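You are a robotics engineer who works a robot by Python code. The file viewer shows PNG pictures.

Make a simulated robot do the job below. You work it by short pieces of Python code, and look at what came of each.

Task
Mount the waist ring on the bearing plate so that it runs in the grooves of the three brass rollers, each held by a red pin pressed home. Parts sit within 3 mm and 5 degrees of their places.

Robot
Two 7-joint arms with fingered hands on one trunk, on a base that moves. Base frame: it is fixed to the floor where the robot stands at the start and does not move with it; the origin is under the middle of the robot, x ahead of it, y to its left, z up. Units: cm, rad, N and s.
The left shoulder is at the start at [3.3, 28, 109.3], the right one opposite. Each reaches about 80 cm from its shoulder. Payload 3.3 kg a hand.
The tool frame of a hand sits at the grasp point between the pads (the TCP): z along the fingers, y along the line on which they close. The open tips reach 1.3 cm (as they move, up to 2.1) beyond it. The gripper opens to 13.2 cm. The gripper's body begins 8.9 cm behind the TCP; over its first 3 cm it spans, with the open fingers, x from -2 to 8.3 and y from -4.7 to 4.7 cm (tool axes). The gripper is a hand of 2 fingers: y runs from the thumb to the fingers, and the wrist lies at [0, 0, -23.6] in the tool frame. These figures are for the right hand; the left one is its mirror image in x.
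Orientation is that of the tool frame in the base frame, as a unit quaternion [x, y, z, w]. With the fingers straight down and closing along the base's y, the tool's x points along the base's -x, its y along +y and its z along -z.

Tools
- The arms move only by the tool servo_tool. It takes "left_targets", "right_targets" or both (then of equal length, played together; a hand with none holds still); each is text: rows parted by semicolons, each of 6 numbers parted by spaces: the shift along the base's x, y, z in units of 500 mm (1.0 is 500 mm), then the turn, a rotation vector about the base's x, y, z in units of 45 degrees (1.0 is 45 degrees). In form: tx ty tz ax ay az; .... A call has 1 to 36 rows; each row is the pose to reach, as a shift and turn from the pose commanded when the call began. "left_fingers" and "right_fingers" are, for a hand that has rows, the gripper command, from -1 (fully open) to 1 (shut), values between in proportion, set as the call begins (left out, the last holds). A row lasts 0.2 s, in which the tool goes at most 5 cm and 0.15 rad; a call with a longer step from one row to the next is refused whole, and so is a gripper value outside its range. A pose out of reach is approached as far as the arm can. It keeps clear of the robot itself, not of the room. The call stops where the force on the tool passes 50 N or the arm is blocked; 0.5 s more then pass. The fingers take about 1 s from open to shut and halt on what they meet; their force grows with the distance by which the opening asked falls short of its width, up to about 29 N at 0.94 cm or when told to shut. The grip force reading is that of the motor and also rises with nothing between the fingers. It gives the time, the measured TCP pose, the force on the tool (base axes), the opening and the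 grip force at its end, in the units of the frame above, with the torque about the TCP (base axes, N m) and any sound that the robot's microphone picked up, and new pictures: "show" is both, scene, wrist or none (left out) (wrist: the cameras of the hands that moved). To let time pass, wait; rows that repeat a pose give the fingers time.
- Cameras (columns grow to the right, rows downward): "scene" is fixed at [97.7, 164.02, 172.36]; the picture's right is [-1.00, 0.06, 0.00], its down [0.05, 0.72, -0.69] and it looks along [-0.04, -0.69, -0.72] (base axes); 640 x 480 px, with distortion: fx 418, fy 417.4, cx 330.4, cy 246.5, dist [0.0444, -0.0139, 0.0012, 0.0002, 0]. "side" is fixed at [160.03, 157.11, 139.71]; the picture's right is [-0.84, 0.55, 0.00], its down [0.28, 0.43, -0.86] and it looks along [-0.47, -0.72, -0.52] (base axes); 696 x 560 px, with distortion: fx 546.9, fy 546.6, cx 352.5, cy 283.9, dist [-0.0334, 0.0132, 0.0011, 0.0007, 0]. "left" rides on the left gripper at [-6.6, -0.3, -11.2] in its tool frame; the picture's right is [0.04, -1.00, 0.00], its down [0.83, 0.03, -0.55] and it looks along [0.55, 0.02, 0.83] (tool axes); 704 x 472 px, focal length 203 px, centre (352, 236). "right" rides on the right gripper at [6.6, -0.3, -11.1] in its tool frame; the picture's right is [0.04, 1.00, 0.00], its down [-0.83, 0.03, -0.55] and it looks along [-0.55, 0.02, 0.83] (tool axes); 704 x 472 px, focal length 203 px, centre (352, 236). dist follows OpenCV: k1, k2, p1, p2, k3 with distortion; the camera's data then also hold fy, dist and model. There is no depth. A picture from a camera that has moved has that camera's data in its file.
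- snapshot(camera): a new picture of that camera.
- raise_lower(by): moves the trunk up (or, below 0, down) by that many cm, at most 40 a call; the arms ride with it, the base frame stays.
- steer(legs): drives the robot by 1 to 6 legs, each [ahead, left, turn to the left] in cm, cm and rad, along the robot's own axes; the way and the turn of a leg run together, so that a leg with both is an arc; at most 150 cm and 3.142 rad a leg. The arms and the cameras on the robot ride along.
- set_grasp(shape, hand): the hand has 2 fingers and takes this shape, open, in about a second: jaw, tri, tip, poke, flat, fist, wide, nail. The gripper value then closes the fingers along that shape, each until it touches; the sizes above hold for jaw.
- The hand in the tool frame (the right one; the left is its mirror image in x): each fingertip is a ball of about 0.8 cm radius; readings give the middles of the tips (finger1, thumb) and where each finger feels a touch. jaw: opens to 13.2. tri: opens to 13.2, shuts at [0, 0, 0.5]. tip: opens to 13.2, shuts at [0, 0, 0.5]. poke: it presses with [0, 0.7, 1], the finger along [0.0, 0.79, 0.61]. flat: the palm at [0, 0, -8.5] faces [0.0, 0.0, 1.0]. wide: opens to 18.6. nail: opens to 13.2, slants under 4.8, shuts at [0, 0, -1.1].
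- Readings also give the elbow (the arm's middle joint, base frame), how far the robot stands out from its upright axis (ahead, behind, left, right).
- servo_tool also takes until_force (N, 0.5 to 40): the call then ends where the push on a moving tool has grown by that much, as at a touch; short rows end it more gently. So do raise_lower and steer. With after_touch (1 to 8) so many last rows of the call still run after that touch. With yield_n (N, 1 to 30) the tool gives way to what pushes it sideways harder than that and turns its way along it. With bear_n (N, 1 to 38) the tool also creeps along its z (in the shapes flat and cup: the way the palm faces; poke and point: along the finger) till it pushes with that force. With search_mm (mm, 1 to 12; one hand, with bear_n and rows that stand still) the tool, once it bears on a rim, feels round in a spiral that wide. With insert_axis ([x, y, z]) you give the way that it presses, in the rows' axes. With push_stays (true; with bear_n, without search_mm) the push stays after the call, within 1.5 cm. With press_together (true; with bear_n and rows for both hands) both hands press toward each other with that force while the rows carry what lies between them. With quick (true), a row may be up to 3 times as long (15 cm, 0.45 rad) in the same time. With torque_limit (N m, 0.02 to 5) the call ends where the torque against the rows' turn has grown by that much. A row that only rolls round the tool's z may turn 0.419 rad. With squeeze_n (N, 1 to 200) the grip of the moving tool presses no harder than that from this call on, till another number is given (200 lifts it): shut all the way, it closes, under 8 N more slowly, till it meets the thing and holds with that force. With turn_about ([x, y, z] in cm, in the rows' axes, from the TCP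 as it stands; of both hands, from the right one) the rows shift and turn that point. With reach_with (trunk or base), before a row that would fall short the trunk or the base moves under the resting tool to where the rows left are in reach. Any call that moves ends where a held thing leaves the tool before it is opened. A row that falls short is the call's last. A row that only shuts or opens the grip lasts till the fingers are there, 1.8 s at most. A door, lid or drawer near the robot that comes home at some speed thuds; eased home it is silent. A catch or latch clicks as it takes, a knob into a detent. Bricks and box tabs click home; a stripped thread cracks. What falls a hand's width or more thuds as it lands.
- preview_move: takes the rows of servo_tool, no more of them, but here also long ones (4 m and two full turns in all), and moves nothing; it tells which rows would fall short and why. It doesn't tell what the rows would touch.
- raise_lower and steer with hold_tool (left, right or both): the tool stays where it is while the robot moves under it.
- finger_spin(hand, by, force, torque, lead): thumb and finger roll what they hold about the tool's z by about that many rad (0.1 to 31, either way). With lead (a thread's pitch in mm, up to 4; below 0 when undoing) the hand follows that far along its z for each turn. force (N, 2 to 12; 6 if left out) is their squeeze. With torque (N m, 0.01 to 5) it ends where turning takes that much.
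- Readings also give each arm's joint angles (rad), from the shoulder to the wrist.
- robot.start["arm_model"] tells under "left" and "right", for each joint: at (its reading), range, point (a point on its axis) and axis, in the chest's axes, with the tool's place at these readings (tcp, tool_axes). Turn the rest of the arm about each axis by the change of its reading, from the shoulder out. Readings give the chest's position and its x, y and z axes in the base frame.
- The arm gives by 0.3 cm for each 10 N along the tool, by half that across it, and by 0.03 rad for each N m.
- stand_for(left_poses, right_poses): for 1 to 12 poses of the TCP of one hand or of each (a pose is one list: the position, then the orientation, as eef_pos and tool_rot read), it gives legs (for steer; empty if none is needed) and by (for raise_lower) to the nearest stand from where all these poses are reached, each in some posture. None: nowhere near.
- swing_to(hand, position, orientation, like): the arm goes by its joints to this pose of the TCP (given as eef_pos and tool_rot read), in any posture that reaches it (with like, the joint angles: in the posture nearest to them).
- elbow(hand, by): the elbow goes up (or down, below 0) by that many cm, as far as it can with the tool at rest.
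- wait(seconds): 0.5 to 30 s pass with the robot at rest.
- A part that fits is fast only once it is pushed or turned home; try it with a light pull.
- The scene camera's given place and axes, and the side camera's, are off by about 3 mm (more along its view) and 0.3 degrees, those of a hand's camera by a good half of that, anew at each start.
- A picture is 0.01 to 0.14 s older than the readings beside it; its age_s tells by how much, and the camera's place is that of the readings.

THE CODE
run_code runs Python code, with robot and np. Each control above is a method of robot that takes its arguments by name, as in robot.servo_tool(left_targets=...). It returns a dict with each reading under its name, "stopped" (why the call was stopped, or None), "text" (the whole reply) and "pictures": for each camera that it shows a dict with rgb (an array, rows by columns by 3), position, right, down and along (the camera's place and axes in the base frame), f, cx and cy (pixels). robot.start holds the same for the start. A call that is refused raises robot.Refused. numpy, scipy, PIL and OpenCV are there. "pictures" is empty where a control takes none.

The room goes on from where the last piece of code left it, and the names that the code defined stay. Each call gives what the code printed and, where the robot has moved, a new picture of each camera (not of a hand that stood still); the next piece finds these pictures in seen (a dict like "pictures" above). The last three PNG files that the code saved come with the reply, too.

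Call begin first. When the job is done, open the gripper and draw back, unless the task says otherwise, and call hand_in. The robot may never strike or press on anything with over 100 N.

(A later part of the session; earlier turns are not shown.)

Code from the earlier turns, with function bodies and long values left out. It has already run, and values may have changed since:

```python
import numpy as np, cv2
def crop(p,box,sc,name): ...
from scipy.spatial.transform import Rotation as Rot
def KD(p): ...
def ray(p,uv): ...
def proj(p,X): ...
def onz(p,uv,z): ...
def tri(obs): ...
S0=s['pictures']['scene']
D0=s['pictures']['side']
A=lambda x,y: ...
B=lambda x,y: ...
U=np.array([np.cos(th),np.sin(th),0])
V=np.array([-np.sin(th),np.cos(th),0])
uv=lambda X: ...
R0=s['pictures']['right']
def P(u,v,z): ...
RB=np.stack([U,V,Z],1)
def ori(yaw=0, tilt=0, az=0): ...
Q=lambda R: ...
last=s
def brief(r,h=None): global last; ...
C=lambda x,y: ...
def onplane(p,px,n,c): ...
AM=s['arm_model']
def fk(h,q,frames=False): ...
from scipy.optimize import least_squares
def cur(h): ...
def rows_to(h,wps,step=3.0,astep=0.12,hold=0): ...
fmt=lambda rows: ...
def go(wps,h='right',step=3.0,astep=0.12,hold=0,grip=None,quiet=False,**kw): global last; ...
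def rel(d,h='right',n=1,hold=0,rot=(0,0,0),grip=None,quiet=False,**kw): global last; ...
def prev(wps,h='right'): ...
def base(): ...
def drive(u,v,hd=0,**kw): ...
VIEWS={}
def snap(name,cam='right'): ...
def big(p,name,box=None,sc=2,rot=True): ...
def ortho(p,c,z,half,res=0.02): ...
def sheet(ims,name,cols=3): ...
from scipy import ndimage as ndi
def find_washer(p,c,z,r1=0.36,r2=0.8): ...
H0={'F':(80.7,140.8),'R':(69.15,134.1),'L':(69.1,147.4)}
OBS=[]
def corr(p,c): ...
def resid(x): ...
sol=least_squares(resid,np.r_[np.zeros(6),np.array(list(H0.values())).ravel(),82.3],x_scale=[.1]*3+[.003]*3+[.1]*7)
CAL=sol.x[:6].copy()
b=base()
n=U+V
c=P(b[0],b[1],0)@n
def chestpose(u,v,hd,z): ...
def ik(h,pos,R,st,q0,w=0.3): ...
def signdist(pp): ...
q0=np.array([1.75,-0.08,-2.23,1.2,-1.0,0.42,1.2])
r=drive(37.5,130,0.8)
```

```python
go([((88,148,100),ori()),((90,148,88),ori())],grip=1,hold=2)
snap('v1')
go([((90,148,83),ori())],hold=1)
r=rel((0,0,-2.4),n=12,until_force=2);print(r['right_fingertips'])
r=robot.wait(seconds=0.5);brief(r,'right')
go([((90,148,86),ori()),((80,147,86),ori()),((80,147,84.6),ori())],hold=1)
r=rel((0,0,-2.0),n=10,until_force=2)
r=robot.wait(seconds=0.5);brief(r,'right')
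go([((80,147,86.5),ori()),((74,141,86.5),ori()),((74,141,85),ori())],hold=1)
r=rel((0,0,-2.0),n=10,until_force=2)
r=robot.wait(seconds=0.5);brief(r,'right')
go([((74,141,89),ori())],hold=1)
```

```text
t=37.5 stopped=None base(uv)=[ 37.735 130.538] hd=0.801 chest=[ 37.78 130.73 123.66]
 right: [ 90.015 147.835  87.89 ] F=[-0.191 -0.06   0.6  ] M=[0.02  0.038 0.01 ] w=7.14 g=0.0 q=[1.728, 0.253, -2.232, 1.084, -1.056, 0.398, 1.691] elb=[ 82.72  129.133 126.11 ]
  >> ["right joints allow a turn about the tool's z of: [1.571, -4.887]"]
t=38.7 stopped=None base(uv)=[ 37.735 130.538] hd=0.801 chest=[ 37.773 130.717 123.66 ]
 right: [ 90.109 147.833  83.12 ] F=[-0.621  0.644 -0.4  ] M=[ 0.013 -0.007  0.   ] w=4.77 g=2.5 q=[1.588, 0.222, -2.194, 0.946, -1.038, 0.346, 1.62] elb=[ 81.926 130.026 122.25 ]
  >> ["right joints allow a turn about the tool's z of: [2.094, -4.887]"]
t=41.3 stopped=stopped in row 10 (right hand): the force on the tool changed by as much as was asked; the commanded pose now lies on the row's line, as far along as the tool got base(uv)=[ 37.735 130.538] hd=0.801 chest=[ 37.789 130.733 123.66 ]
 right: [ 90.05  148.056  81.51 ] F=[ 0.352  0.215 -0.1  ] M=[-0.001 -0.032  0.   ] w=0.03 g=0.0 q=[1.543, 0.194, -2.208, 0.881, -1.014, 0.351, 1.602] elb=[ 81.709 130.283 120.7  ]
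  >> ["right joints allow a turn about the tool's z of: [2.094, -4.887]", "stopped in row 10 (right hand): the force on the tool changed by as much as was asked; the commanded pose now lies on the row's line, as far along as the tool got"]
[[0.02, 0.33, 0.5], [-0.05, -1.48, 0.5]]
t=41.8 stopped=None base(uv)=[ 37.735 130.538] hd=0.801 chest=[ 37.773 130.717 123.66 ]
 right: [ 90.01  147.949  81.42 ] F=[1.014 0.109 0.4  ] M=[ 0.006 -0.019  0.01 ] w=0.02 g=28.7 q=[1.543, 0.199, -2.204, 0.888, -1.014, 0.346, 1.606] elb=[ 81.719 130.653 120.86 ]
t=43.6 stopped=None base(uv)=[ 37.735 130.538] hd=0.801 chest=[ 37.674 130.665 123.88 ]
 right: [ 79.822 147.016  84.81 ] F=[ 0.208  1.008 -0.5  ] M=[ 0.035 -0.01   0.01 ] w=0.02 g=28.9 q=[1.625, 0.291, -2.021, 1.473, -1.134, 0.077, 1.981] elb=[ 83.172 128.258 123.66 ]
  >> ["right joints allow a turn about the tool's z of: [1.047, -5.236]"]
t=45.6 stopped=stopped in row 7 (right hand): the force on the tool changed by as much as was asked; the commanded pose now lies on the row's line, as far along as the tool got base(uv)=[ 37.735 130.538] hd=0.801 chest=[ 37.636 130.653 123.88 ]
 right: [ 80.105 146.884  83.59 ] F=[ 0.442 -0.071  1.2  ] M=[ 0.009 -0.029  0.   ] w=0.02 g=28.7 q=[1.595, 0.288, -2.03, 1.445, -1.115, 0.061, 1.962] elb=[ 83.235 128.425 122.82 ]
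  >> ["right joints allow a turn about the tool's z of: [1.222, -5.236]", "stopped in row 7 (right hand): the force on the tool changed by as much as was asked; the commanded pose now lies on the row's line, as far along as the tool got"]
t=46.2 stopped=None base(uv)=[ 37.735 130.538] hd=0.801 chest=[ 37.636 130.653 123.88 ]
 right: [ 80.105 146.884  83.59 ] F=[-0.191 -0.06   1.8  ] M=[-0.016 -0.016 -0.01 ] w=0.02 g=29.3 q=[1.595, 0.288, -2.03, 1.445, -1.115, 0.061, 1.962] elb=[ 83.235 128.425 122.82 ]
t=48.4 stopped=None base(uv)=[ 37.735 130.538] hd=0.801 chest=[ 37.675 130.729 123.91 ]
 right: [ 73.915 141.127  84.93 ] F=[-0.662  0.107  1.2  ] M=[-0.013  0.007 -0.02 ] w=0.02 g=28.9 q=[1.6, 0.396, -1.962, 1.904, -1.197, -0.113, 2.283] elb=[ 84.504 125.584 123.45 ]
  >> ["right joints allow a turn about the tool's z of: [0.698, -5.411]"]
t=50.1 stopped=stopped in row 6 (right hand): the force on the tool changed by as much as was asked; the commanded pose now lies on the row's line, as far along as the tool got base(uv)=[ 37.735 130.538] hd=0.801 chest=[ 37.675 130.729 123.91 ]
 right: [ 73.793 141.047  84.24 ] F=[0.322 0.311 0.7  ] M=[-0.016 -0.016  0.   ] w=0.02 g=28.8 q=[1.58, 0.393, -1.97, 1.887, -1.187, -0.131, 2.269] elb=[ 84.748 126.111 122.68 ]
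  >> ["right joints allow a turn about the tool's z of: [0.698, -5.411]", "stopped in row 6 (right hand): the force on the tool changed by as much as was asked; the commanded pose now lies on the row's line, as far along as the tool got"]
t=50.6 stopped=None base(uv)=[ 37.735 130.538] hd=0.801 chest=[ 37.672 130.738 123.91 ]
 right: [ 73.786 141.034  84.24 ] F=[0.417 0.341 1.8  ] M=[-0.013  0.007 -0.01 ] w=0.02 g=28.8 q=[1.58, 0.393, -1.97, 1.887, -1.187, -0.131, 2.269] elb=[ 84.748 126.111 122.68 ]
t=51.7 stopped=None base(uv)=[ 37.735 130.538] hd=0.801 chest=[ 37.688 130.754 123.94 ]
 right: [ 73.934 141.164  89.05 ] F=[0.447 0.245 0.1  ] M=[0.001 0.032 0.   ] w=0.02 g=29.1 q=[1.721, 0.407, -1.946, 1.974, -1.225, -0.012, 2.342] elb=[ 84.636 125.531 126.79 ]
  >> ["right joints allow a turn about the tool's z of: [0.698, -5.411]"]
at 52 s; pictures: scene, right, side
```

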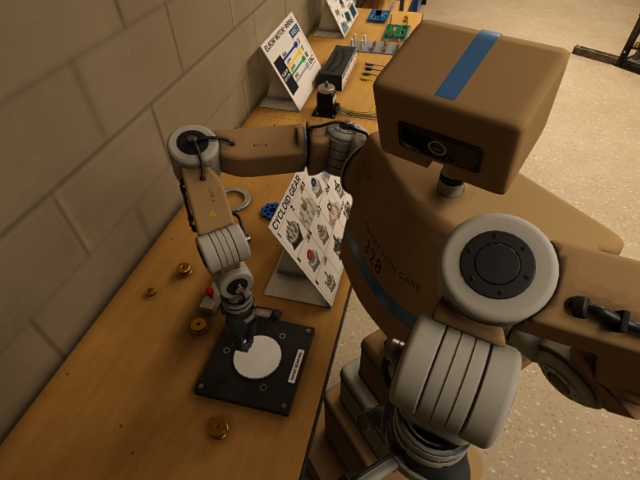

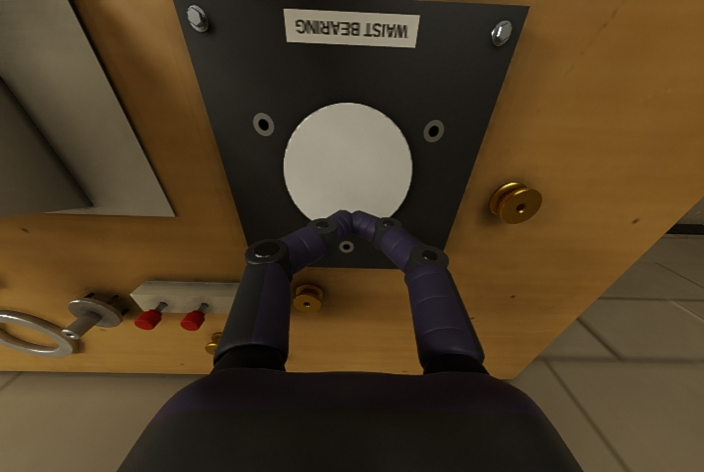

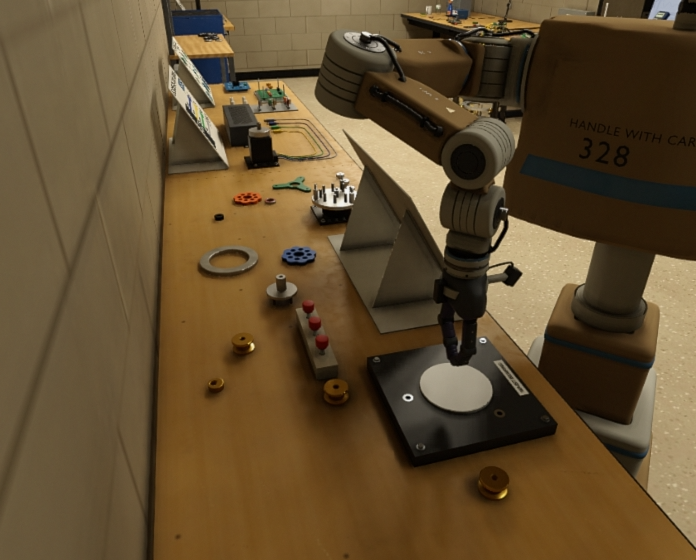

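```python
def grip(g,h='right',n=1,**kw): return rel((0,0,0),h=h,n=n,grip=g,**kw)
grip(-1)
go([((88,143,91),ori(0.8)),((89,141,86),ori(1.57))],hold=3)
p=snap('v2');big(p,'a.png',(220,100,480,380),4)
go([((90,142,86),ori(1.57,0.45,-1.57))],hold=3)
p=snap('v3');big(p,'b.png',(220,100,480,380),4)
```

```text
t=52.9 stopped=None base(uv)=[ 37.735 130.538] hd=0.801 chest=[ 37.675 130.729 123.94 ]
 right: [ 73.915 141.127  89.05 ] F=[ 0.03  -0.095  0.   ] M=[ 0.004  0.022 -0.03 ] w=13.14 g=0.0 q=[1.721, 0.407, -1.946, 1.976, -1.225, -0.012, 2.342] elb=[ 84.636 125.531 126.79 ]
  >> ["right joints allow a turn about the tool's z of: [0.698, -5.411]"]
t=56.4 stopped=None base(uv)=[ 37.735 130.538] hd=0.801 chest=[ 37.693 130.671 124.1  ]
 right: [ 89.249 140.824  85.76 ] F=[ 0.024 -0.412  0.5  ] M=[-0.025  0.013 -0.01 ] w=13.14 g=0.1 q=[1.735, 0.496, -2.22, 1.438, -1.009, 0.208, 0.182] elb=[ 86.093 122.96  126.03 ]
  >> ["right joints allow a turn about the tool's z of: [2.967, -3.316]"]
t=58.4 stopped=None base(uv)=[ 37.263 130.306] hd=0.799 chest=[ 37.847 130.783 123.88 ]
 right: [ 89.676 141.765  86.   ] F=[1.109 0.139 0.1  ] M=[ 0.013 -0.007 -0.02 ] w=13.14 g=0.0 q=[1.581, -0.028, -2.508, 0.656, -1.307, 0.696, -0.106] elb=[ 77.447 134.679 121.25 ]
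  >> ['right hand out of reach, approached as far as the arm can: row 4 (row 4: joint 3 at its end (1 is at the shoulder); short by 0.3 cm and 0.105 rad)', "right joints allow a turn about the tool's z of: [3.316, -2.967]"]
at 58 s; pictures: scene, right, side, a.png, b.png
```

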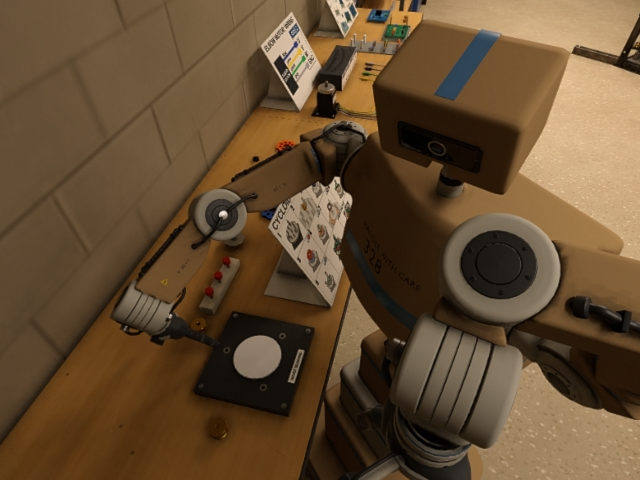

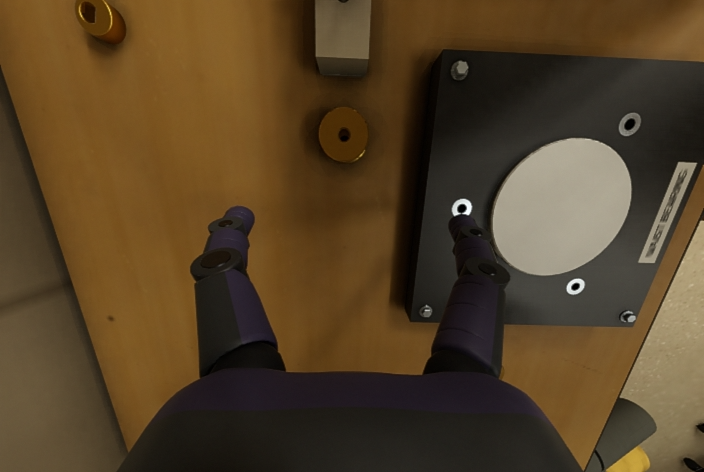

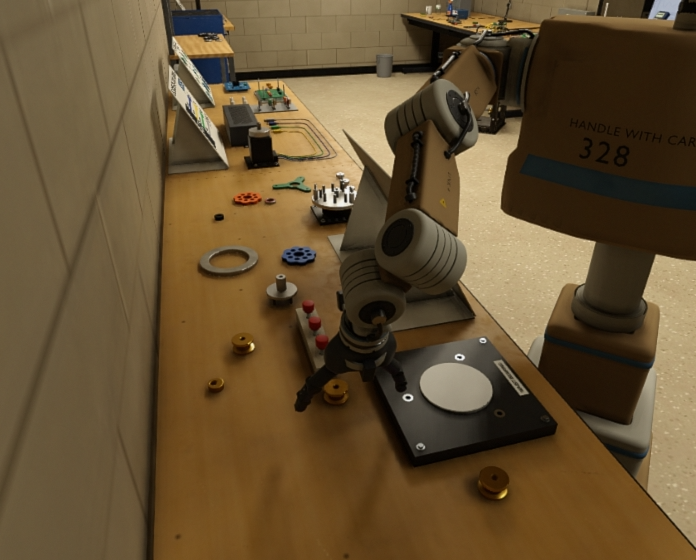

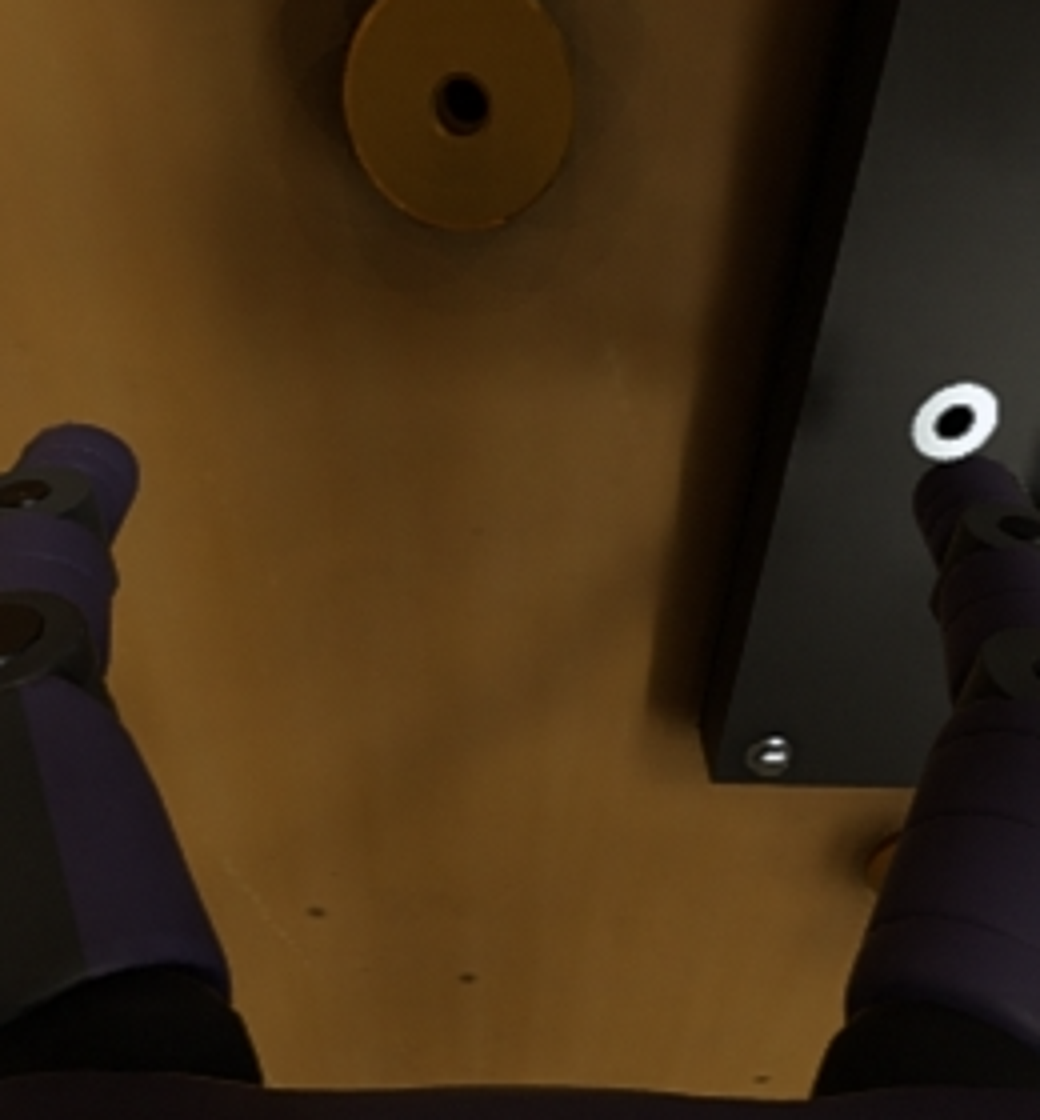

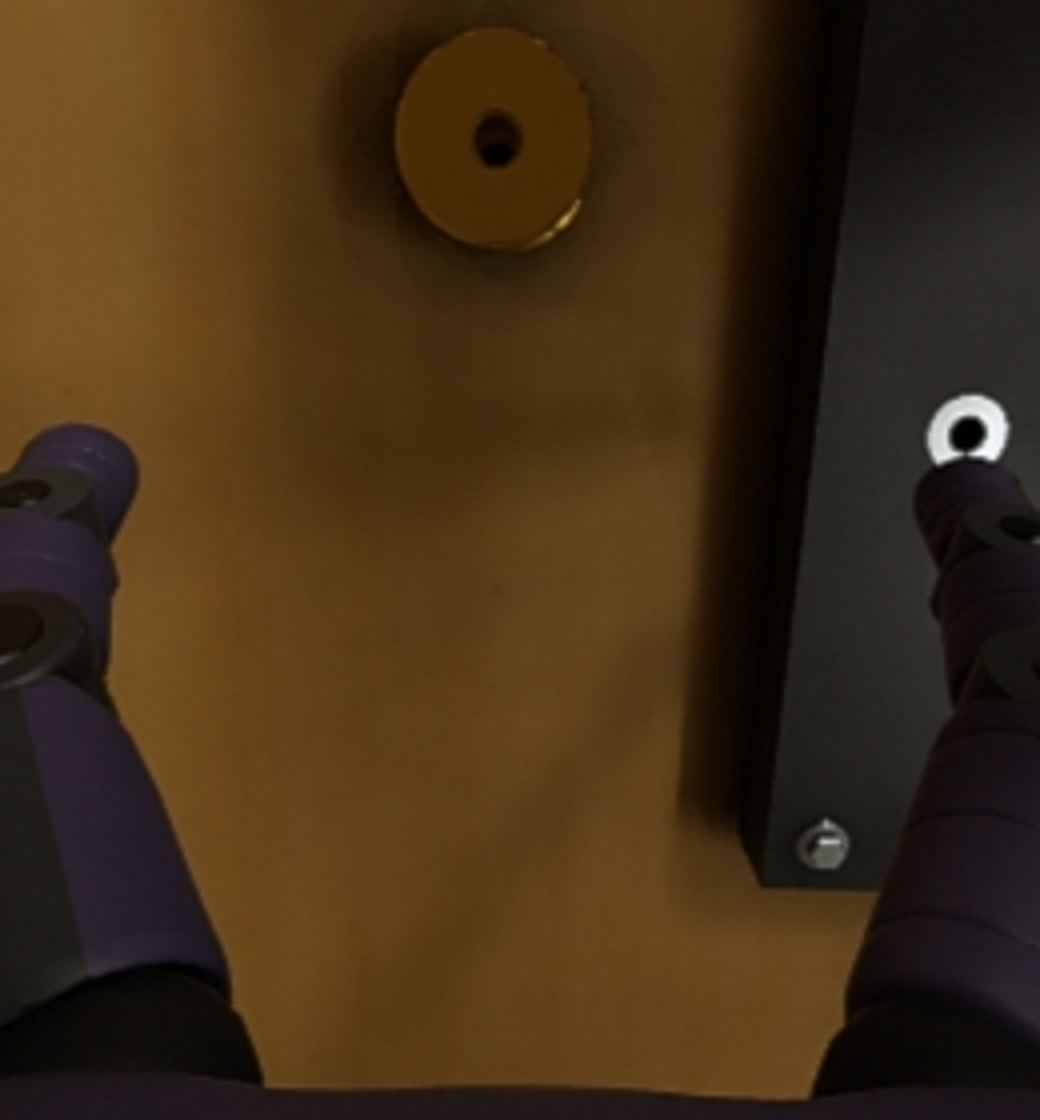

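```python
go([((90,142,92),ori(1.57))],hold=2)
go([((97,134,93),ori(2.4)),((99,124,90),ori(3.14))],hold=3,astep=0.14)
p=snap('v4');big(p,'a.png',(200,130,500,330),4)
go([((96,138,94),ori(2.0)),((85,150,94),ori(0.8))],astep=0.14)
go([((78,157.7,88),ori(0))],astep=0.14,hold=3)
p=snap('v5');big(p,'b.png',(220,60,480,280),4)
```

```text
t=60.5 stopped=None base(uv)=[ 37.266 130.296] hd=0.799 chest=[ 37.759 130.629 124.16 ]
 right: [ 89.962 141.824  91.94 ] F=[ 0.06  -0.191  0.9  ] M=[0.038 0.012 0.04 ] w=13.14 g=0.0 q=[1.784, 0.522, -2.028, 1.412, -1.241, 0.223, 0.112] elb=[ 85.908 122.147 128.17 ]
  >> ["right joints allow a turn about the tool's z of: [2.967, -3.316]"]
t=63.6 stopped=None base(uv)=[ 37.263 130.306] hd=0.799 chest=[ 37.849 130.511 124.12 ]
 right: [ 98.935 124.286  90.11 ] F=[-0.466  0.483 -0.5  ] M=[ 0.025 -0.013  0.01 ] w=13.14 g=0.0 q=[1.88, 0.997, -2.224, 1.468, -1.182, 0.202, -1.892] elb=[ 87.619 108.378 127.35 ]
  >> ["right joints allow a turn about the tool's z of: [4.887, -1.222]"]
t=68.1 stopped=None base(uv)=[ 37.266 130.296] hd=0.799 chest=[ 37.656 130.691 123.62 ]
 right: [ 85.243 150.016  93.96 ] F=[ 0.853 -0.047  1.1  ] M=[ 0.016  0.016 -0.01 ] w=13.14 g=0.0 q=[1.824, 0.222, -2.044, 1.194, -1.26, 0.368, 0.977] elb=[ 81.642 129.727 129.07 ]
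  >> ["right joints allow a turn about the tool's z of: [2.094, -4.189]"]
t=70.9 stopped=None base(uv)=[ 37.263 130.306] hd=0.799 chest=[ 37.681 130.71  123.47 ]
 right: [ 77.934 157.742  88.09 ] F=[-0.572 -0.18   0.1  ] M=[-0.012  0.038  0.03 ] w=13.14 g=0.2 q=[1.599, -0.155, -1.998, 0.712, -1.283, 0.33, 1.705] elb=[ 73.624 137.577 123.29 ]
  >> ["right joints allow a turn about the tool's z of: [1.571, -5.236]"]
at 71 s; pictures: scene, right, side, a.png, b.png
```

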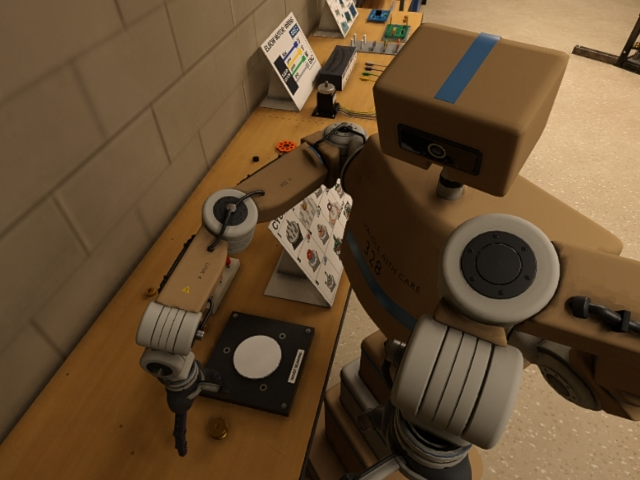

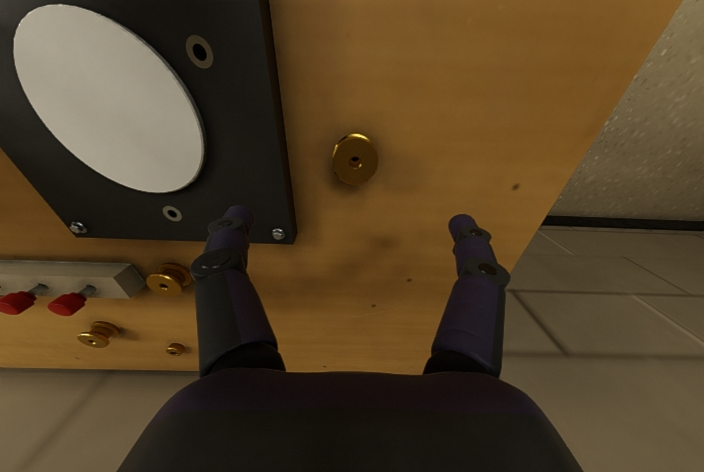

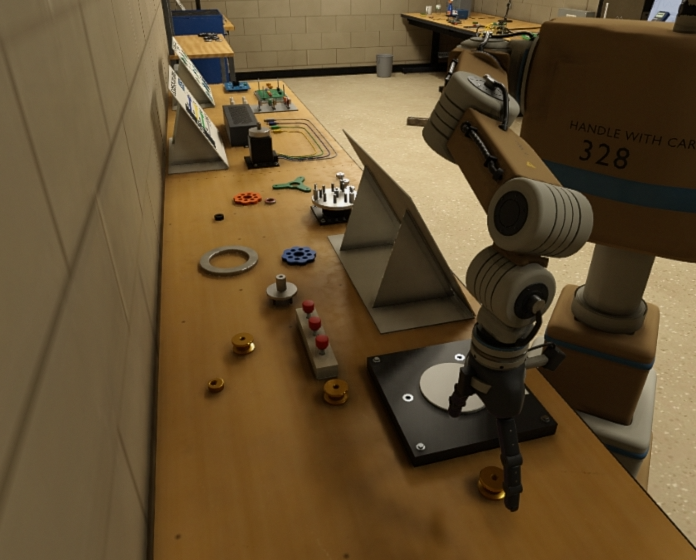

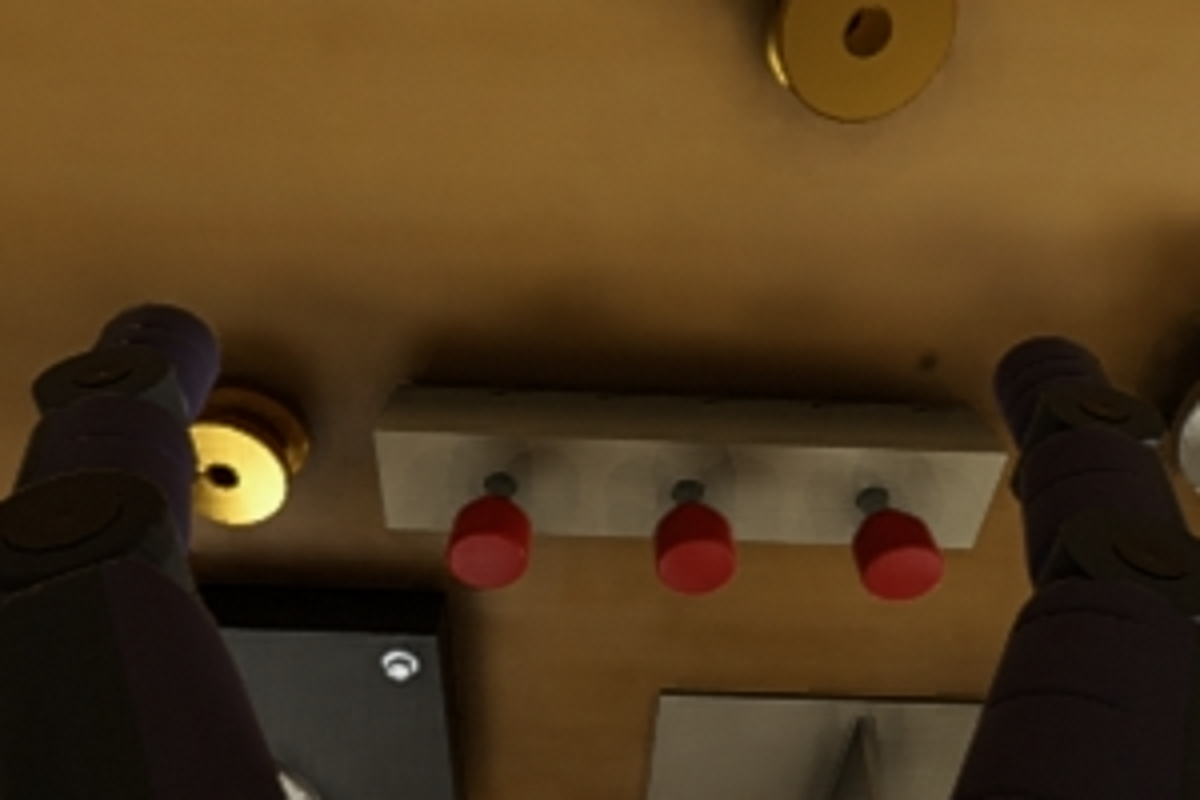

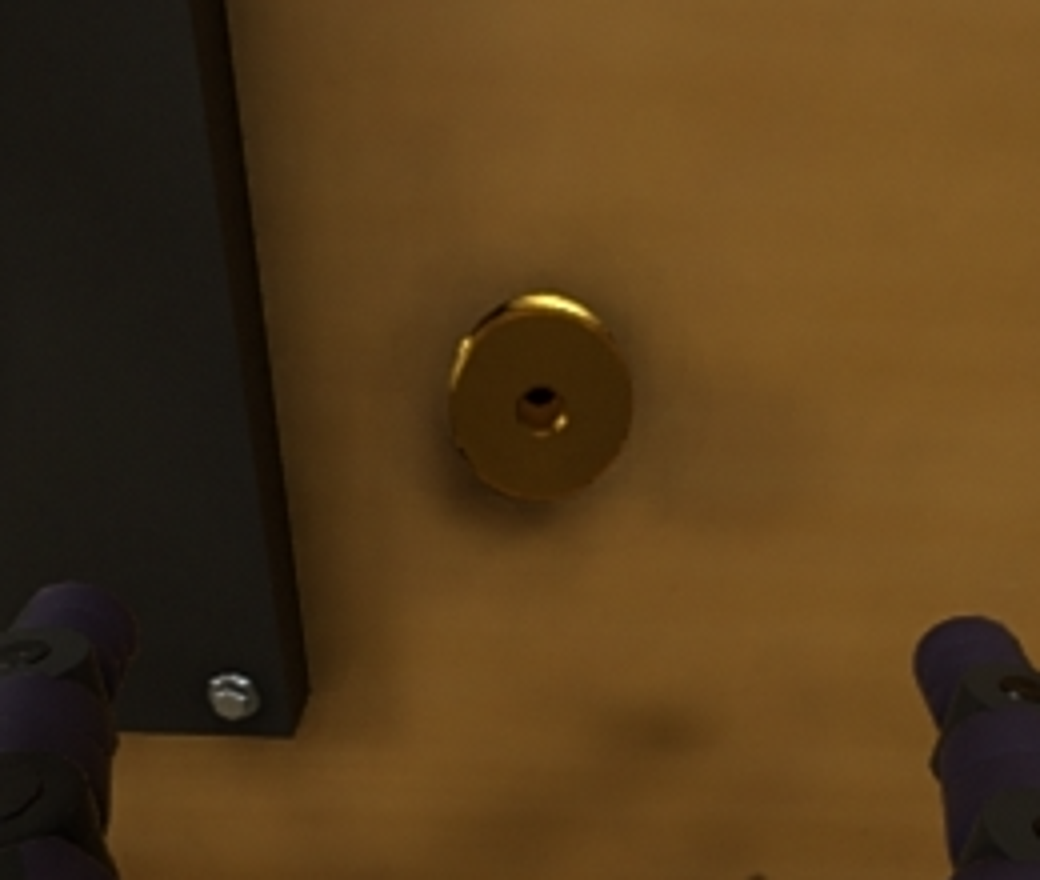

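```python
def circfit(p,c,z,r0,dr=0.25,sign=0,res=0.02,ang=None,chan=None,ret=False):
    # robust circle fit to the strongest radial edge, in the top-down view at height z. sign=+1: brighter outside
    half=r0+dr+0.6;im=ortho(p,c,z,half,res).astype(np.float32)
    n=im.shape[0];half=(n-1)*res/2
    g=im if chan is None else chan(im)[...,None]
    g=ndi.gaussian_filter(g,(1.2,1.2,0))
    cc=np.array(c[:2],float);r=r0
    a=np.linspace(0,2*np.pi,120,endpoint=False) if ang is None else np.radians(ang)
    for it,d in enumerate([dr,dr*0.7,min(dr,0.12),min(dr,0.12)]):
        rs=r+np.arange(-d,d+1e-6,res/2)
        uu=cc[0]+np.outer(np.cos(a),rs);vv=cc[1]+np.outer(np.sin(a),rs)
        pr=np.stack([ndi.map_coordinates(g[...,k],[(c[0]+half-uu)/res,(c[1]+half-vv)/res],order=1) for k in range(g.shape[2])],2)
        gr=np.gradient(pr,axis=1);gr=np.linalg.norm(gr,axis=2) if sign==0 else sign*gr.mean(2)
        j=gr.argmax(1);ix=np.arange(len(a));E=np.stack([uu[ix,j],vv[ix,j]],1)
        so=least_squares(lambda x:np.linalg.norm(E-x[:2],axis=1)-x[2],np.r_[cc,r],loss='cauchy',f_scale=0.025)
        cc,r=so.x[:2],so.x[2]
    q=float(np.mean(np.abs(so.fun)<0.05))
    return (cc,r,q,E) if ret else (cc,r,q)
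H={'F':np.array([80.6,140.8]),'R':np.array([69.05,134.1]),'L':np.array([69.0,147.45])}
OBS=[]
def addobs(nm,keys='FRL'):
    for k in keys:
        i='FRL'.index(k);px=proj(VIEWS[nm],P(*H[k],82.3))[0]
        if not(15<px[0]<689 and 15<px[1]<360):continue
        x,sc=find_washer(VIEWS[nm],H[k],82.3)
        if sc<0.85:print('skip',nm,k,sc);continue
        x2,r,q=circfit(VIEWS[nm],x,82.3,0.79,0.15,sign=-1)
        OBS.append((nm,i,proj(VIEWS[nm],P(*(x+x2)/2,82.3))[0]));print(nm,k,x,x2,round(r,3),q)
for nm in ['pl1','pl2','pl3','pl4','pl5','v1','v2','v3','v5']:addobs(nm)
def bundle():
    global CAL,H
    names=sorted(set(o[0] for o in OBS))
    def f(x):
        out=[]
        for j,nm in enumerate(names):
            q=corr(VIEWS[nm],x[:6]+x[13+6*j:19+6*j])
            for n2,i,px in OBS:
                if n2==nm:out+=list((proj(q,P(x[6+2*i],x[7+2*i],x[12]))[0]-px)/0.2)
        return np.r_[out,x[:3]/0.2,x[3:6]/0.003,(x[12]-82.3)/0.05,x[13:]/np.tile([.05]*3+[.002]*3,len(names))]
    x0=np.r_[np.zeros(6),np.array(list(H.values())).ravel(),82.3,np.zeros(6*len(names))]
    so=least_squares(f,x0,x_scale=np.r_[[.1]*3,[.003]*3,[.1]*7,np.tile([.05]*3+[.002]*3,len(names))])
    CAL=so.x[:6].copy();H={k:so.x[6+2*i:8+2*i].copy() for i,k in enumerate('FRL')}
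    print(so.x[:13],'\n',np.sqrt(np.diag(np.linalg.inv(so.jac.T@so.jac)))[:13],so.cost,len(OBS));print(so.x[13:].reshape(-1,6))
bundle()
print([np.linalg.norm(H[a]-H[b]) for a,b in ['FR','RL','LF']],sum(H.values())/3)
for nm in ['pl2','pl5']:print('pad',circfit(corr(VIEWS[nm],CAL),(72.9,140.8),82.95,5.45,sign=-1))
for nm,c in [('v5',(75.4,157.8)),('pl5',(75.4,157.8)),('pl1',(75.4,157.8)),('v2',(90.8,135.7)),('v3',(90.8,135.7))]:
    print(nm,[circfit(corr(VIEWS[nm],CAL),c,z,1.85,0.35) for z in (82.4,)])
sheet([ortho(corr(VIEWS[nm],CAL),c,82.4,3.5,0.02) for nm,c in [('v5',(75.4,157.8)),('pl5',(75.4,157.8)),('pl1',(75.4,157.8)),('v2',(90.8,135.7)),('v3',(90.8,135.7)),('v5',(90.8,135.7))]],'a.png')
```

```text
pl1 F [ 80.606 140.814] [ 80.608 140.816] 0.795 1.0
pl1 R [ 69.09  134.107] [ 69.095 134.11 ] 0.791 1.0
pl1 L [ 69.018 147.445] [ 69.018 147.447] 0.792 1.0
pl2 F [ 80.777 140.712] [ 80.78 140.71] 0.795 1.0
pl2 R [ 69.269 134.057] [ 69.273 134.058] 0.785 1.0
pl2 L [ 69.231 147.334] [ 69.231 147.338] 0.785 1.0
pl3 F [ 80.717 140.761] [ 80.716 140.759] 0.793 1.0
pl3 R [ 69.154 134.078] [ 69.157 134.079] 0.789 1.0
pl3 L [ 69.138 147.435] [ 69.139 147.437] 0.793 1.0
pl4 F [ 80.497 140.944] [ 80.498 140.944] 0.788 1.0
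pl4 R [ 68.957 134.208] [ 68.959 134.212] 0.798 1.0
pl4 L [ 68.914 147.583] [ 68.914 147.586] 0.797 1.0
pl5 F [ 80.387 140.724] [ 80.387 140.724] 0.789 1.0
pl5 R [ 68.842 133.997] [ 68.844 134.006] 0.807 1.0
pl5 L [ 68.802 147.383] [ 68.799 147.385] 0.8 1.0
v1 F [ 81.003 140.941] [ 81.008 140.942] 0.784 1.0
v2 F [ 80.87  140.757] [ 80.87 140.76] 0.808 1.0
v2 R [ 69.391 134.094] [ 69.388 134.092] 0.794 1.0
v2 L [ 69.355 147.373] [ 69.352 147.375] 0.799 1.0
skip v3 F 0.8468659
v3 R [ 69.462 134.154] [ 69.456 134.154] 0.791 1.0
v3 L [ 69.393 147.431] [ 69.391 147.432] 0.802 1.0
v5 F [ 80.79  141.096] [ 80.792 141.093] 0.795 1.0
v5 L [ 69.203 147.761] [ 69.201 147.76 ] 0.789 1.0
[ -0.008   0.002  -0.372   0.001  -0.      0.     80.713 140.745  68.967 133.922  68.923 147.518  82.279] 
 [0.034 0.042 0.059 0.001 0.001 0.002 0.027 0.026 0.038 0.038 0.035 0.034 0.048] 12.360957318249996 23
[[-0.026  0.078 -0.005 -0.002 -0.002  0.001]
 [ 0.028 -0.022 -0.064  0.002  0.001 -0.   ]
 [ 0.068  0.015  0.046 -0.001  0.002 -0.001]
 [ 0.025 -0.052  0.003  0.001 -0.     0.001]
 [-0.012 -0.031  0.011  0.001 -0.    -0.   ]
 [-0.026 -0.004 -0.018  0.    -0.001 -0.   ]
 [-0.025  0.029  0.005 -0.001 -0.    -0.   ]
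 [-0.002 -0.001 -0.009  0.     0.     0.   ]
 [-0.031 -0.011  0.006  0.001 -0.    -0.   ]]
[np.float64(13.584038544523334), np.float64(13.596687701227115), np.float64(13.596715163912208)] [ 72.868 140.728]
pad (array([ 72.883, 140.673]), np.float64(5.5099637307045), 1.0)
pad (array([ 72.866, 140.692]), np.float64(5.543416660456939), 0.9583333333333334)
v5 [(array([ 75.233, 157.835]), np.float64(1.8989297280070496), 0.6833333333333333)]
pl5 [(array([ 75.196, 157.779]), np.float64(1.7961167316465811), 0.9083333333333333)]
pl1 [(array([ 75.086, 157.83 ]), np.float64(1.7966069349497071), 0.875)]
v2 [(array([ 90.651, 135.453]), np.float64(1.8824211370130544), 0.775)]
v3 [(array([ 90.709, 135.564]), np.float64(1.8571485493412767), 0.875)]
at 71 s; pictures: a.png
```

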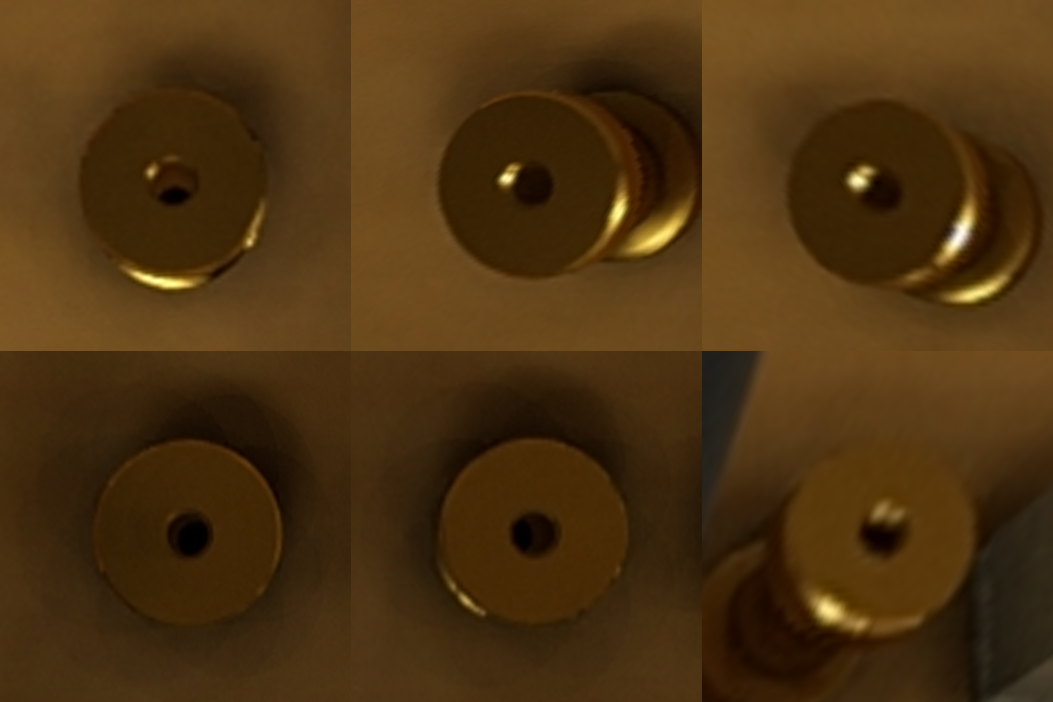

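```python
gw=lambda w:1-2*w/13.2
def cs(nm): return corr(snap(nm),CAL)
def err(pos,R,h='right'):
    p,Rm=cur(h);return np.array(pos)-p,RB.T@Rot.from_matrix(R@Rm.T).as_rotvec()
def settle(pos,R,h='right',tol=0.07,n=3,gain=0.8):
    for i in range(n):
        e,a=err(pos,R,h)
        if np.abs(e).max()<tol and np.abs(a).max()<0.006:break
        rel(e*gain,h=h,rot=a*gain,n=max(1,int(np.linalg.norm(e))+1),hold=2,quiet=True)
    print('settled err',*err(pos,R,h))
RL=ori(2.094)
go([((75.2,157.82,87),RL)],astep=0.14,hold=2,grip=gw(5.8))
grip(gw(5.8))
settle((75.2,157.82,86),RL)
p=cs('a1');print(last['right_fingertips'],circfit(p,(75.2,157.8),82.42,1.85,0.3))
big(p,'a.png',(230,100,470,300),4)
```

```text
t=75.3 stopped=None base(uv)=[ 37.266 130.296] hd=0.799 chest=[ 37.633 130.831 124.18 ]
 right: [ 75.142 157.789  86.83 ] F=[-0.161 -0.155 -0.2  ] M=[ 0.026  0.05  -0.05 ] w=5.77 g=0.0 q=[1.679, -0.183, -2.251, 0.951, -1.019, 0.463, -0.054] elb=[ 73.325 137.661 125.26 ]
  >> ["right joints allow a turn about the tool's z of: [3.491, -3.142]"]
t=75.6 stopped=None base(uv)=[ 37.266 130.296] hd=0.799 chest=[ 37.623 130.828 124.18 ]
 right: [ 75.168 157.807  86.85 ] F=[ 0.657 -0.423 -0.1  ] M=[-0.004 -0.022  0.01 ] w=5.77 g=0.0 q=[1.681, -0.188, -2.257, 0.944, -1.018, 0.469, -0.061] elb=[ 73.39  137.954 124.86 ]
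  >> ["right joints allow a turn about the tool's z of: [3.491, -3.142]"]
  >> ["right joints allow a turn about the tool's z of: [3.491, -3.142]"]
  >> ["right joints allow a turn about the tool's z of: [3.665, -3.142]"]
  >> ["right joints allow a turn about the tool's z of: [3.665, -3.142]"]
settled err [0.139 0.109 0.08 ] [ 0.006 -0.002 -0.001]
[[0.03, 3.71, 0.63], [0.0, -3.89, 0.5]] (array([ 75.305, 157.679]), np.float64(1.8500938738266879), 0.7916666666666666)
at 78 s; pictures: scene, right, side, a.png
```

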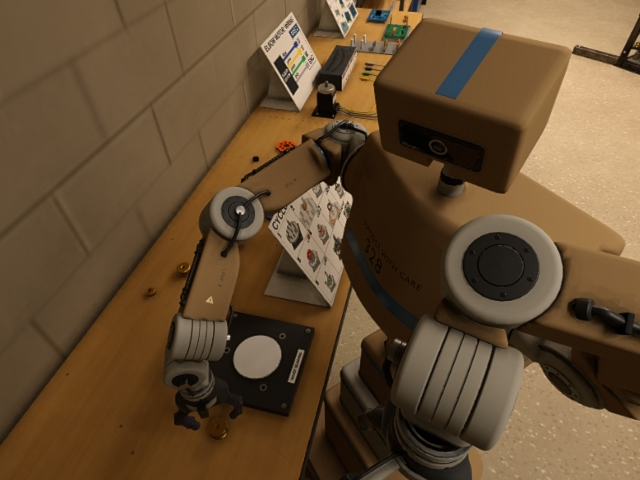

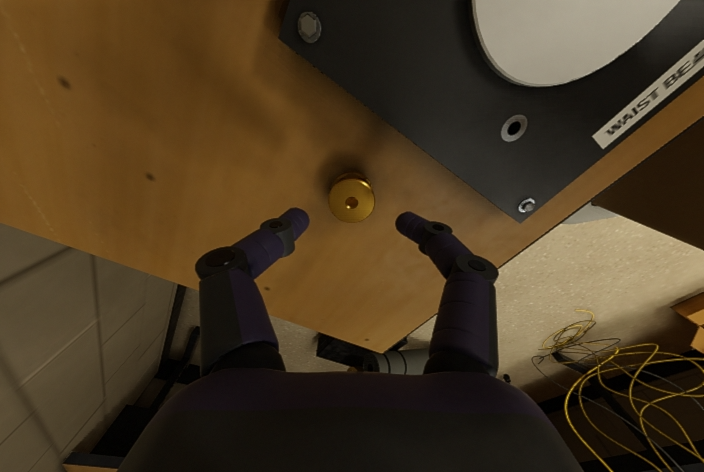

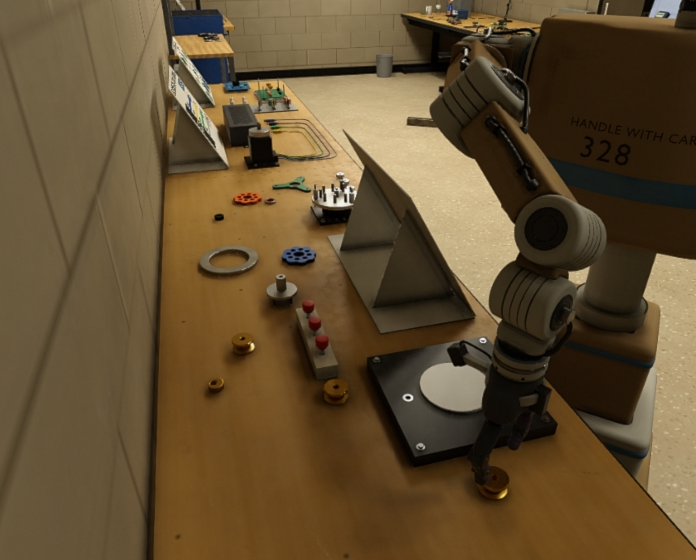

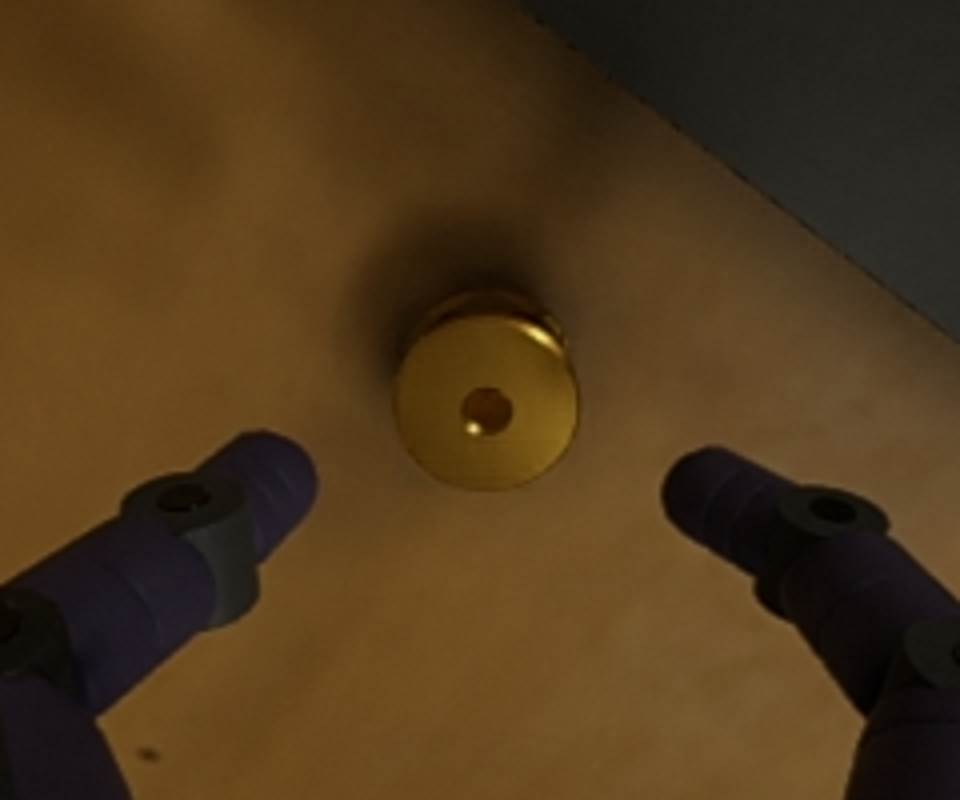

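```python
def roller(p,c,z,show=None,dr=0.3):
    d=np.array(c[:2])-uv(p['position'])[:2];az=np.degrees(np.arctan2(d[1],d[0]))
    near=np.linalg.norm(d)<1.5
    a=circfit(p,c,z,1.85,dr,ang=None if near else az+np.arange(-115,116,3.))
    b=circfit(p,a[0],z,0.5,0.15)
    return a,b
for nm,c in [('a1',(75.25,157.8)),('v5',(75.25,157.8)),('pl5',(75.25,157.8)),('pl4',(75.25,157.8)),('pl1',(75.25,157.8))]:
    print(nm,roller(corr(VIEWS[nm],CAL),c,82.42))
_go,_rel=go,rel
import builtins
def print(*a,**k):
    if a and a[0]=='  >>':
        ex=[l for l in a[1] if 'joints allow a turn' not in l and not l.startswith('stopped in')]
        if ex:builtins.print('  >>',ex)
    else:builtins.print(*a,**k)
go([((75.25,157.8,81.9),RL)],step=1,hold=2,until_force=4)
settle((75.25,157.8,81.85),RL,tol=0.1,n=2)
p=cs('a2');print(last['right_fingertips'],roller(p,(75.25,157.8),82.42))
big(p,'a.png',(230,100,470,300),4)
```

```text
a1 ((array([ 75.277, 157.731]), np.float64(1.8273408711513408), 0.8831168831168831), (array([ 75.232, 157.711]), np.float64(0.5198979613421121), 0.9666666666666667))
v5 ((array([ 75.247, 157.842]), np.float64(1.886265897846885), 0.7792207792207793), (array([ 75.236, 157.82 ]), np.float64(0.43418007752093724), 0.75))
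pl5 ((array([ 75.179, 157.718]), np.float64(1.8244507973766713), 0.961038961038961), (array([ 75.212, 157.651]), np.float64(0.4140352703831892), 0.925))
pl4 ((array([ 75.189, 157.791]), np.float64(1.7967011739911594), 0.7012987012987013), (array([ 75.246, 157.691]), np.float64(0.37471314540421397), 0.9916666666666667))
pl1 ((array([ 75.037, 157.753]), np.float64(1.8504707485084573), 0.948051948051948), (array([ 75.032, 157.688]), np.float64(0.39098523598405427), 0.8666666666666667))
t=79.9 stopped=None base(uv)=[ 37.266 130.296] hd=0.799 chest=[ 37.669 130.748 123.72 ]
 right: [ 75.358 157.835  81.93 ] F=[ 0.047  0.853 -0.1  ] M=[ 0.013 -0.007 -0.02 ] w=5.77 g=0.0 q=[1.543, -0.236, -2.295, 0.777, -0.99, 0.454, -0.131] elb=[ 72.036 138.095 120.81 ]
settled err [ 0.115  0.024 -0.05 ] [-0.002  0.007 -0.001]
[[0.03, 3.71, 0.63], [0.0, -3.89, 0.5]] ((array([ 75.324, 157.831]), np.float64(1.8419200100599349), 0.8311688311688312), (array([ 75.285, 157.832]), np.float64(0.5232808744994408), 0.925))
at 81 s; pictures: scene, right, side, a.png
```

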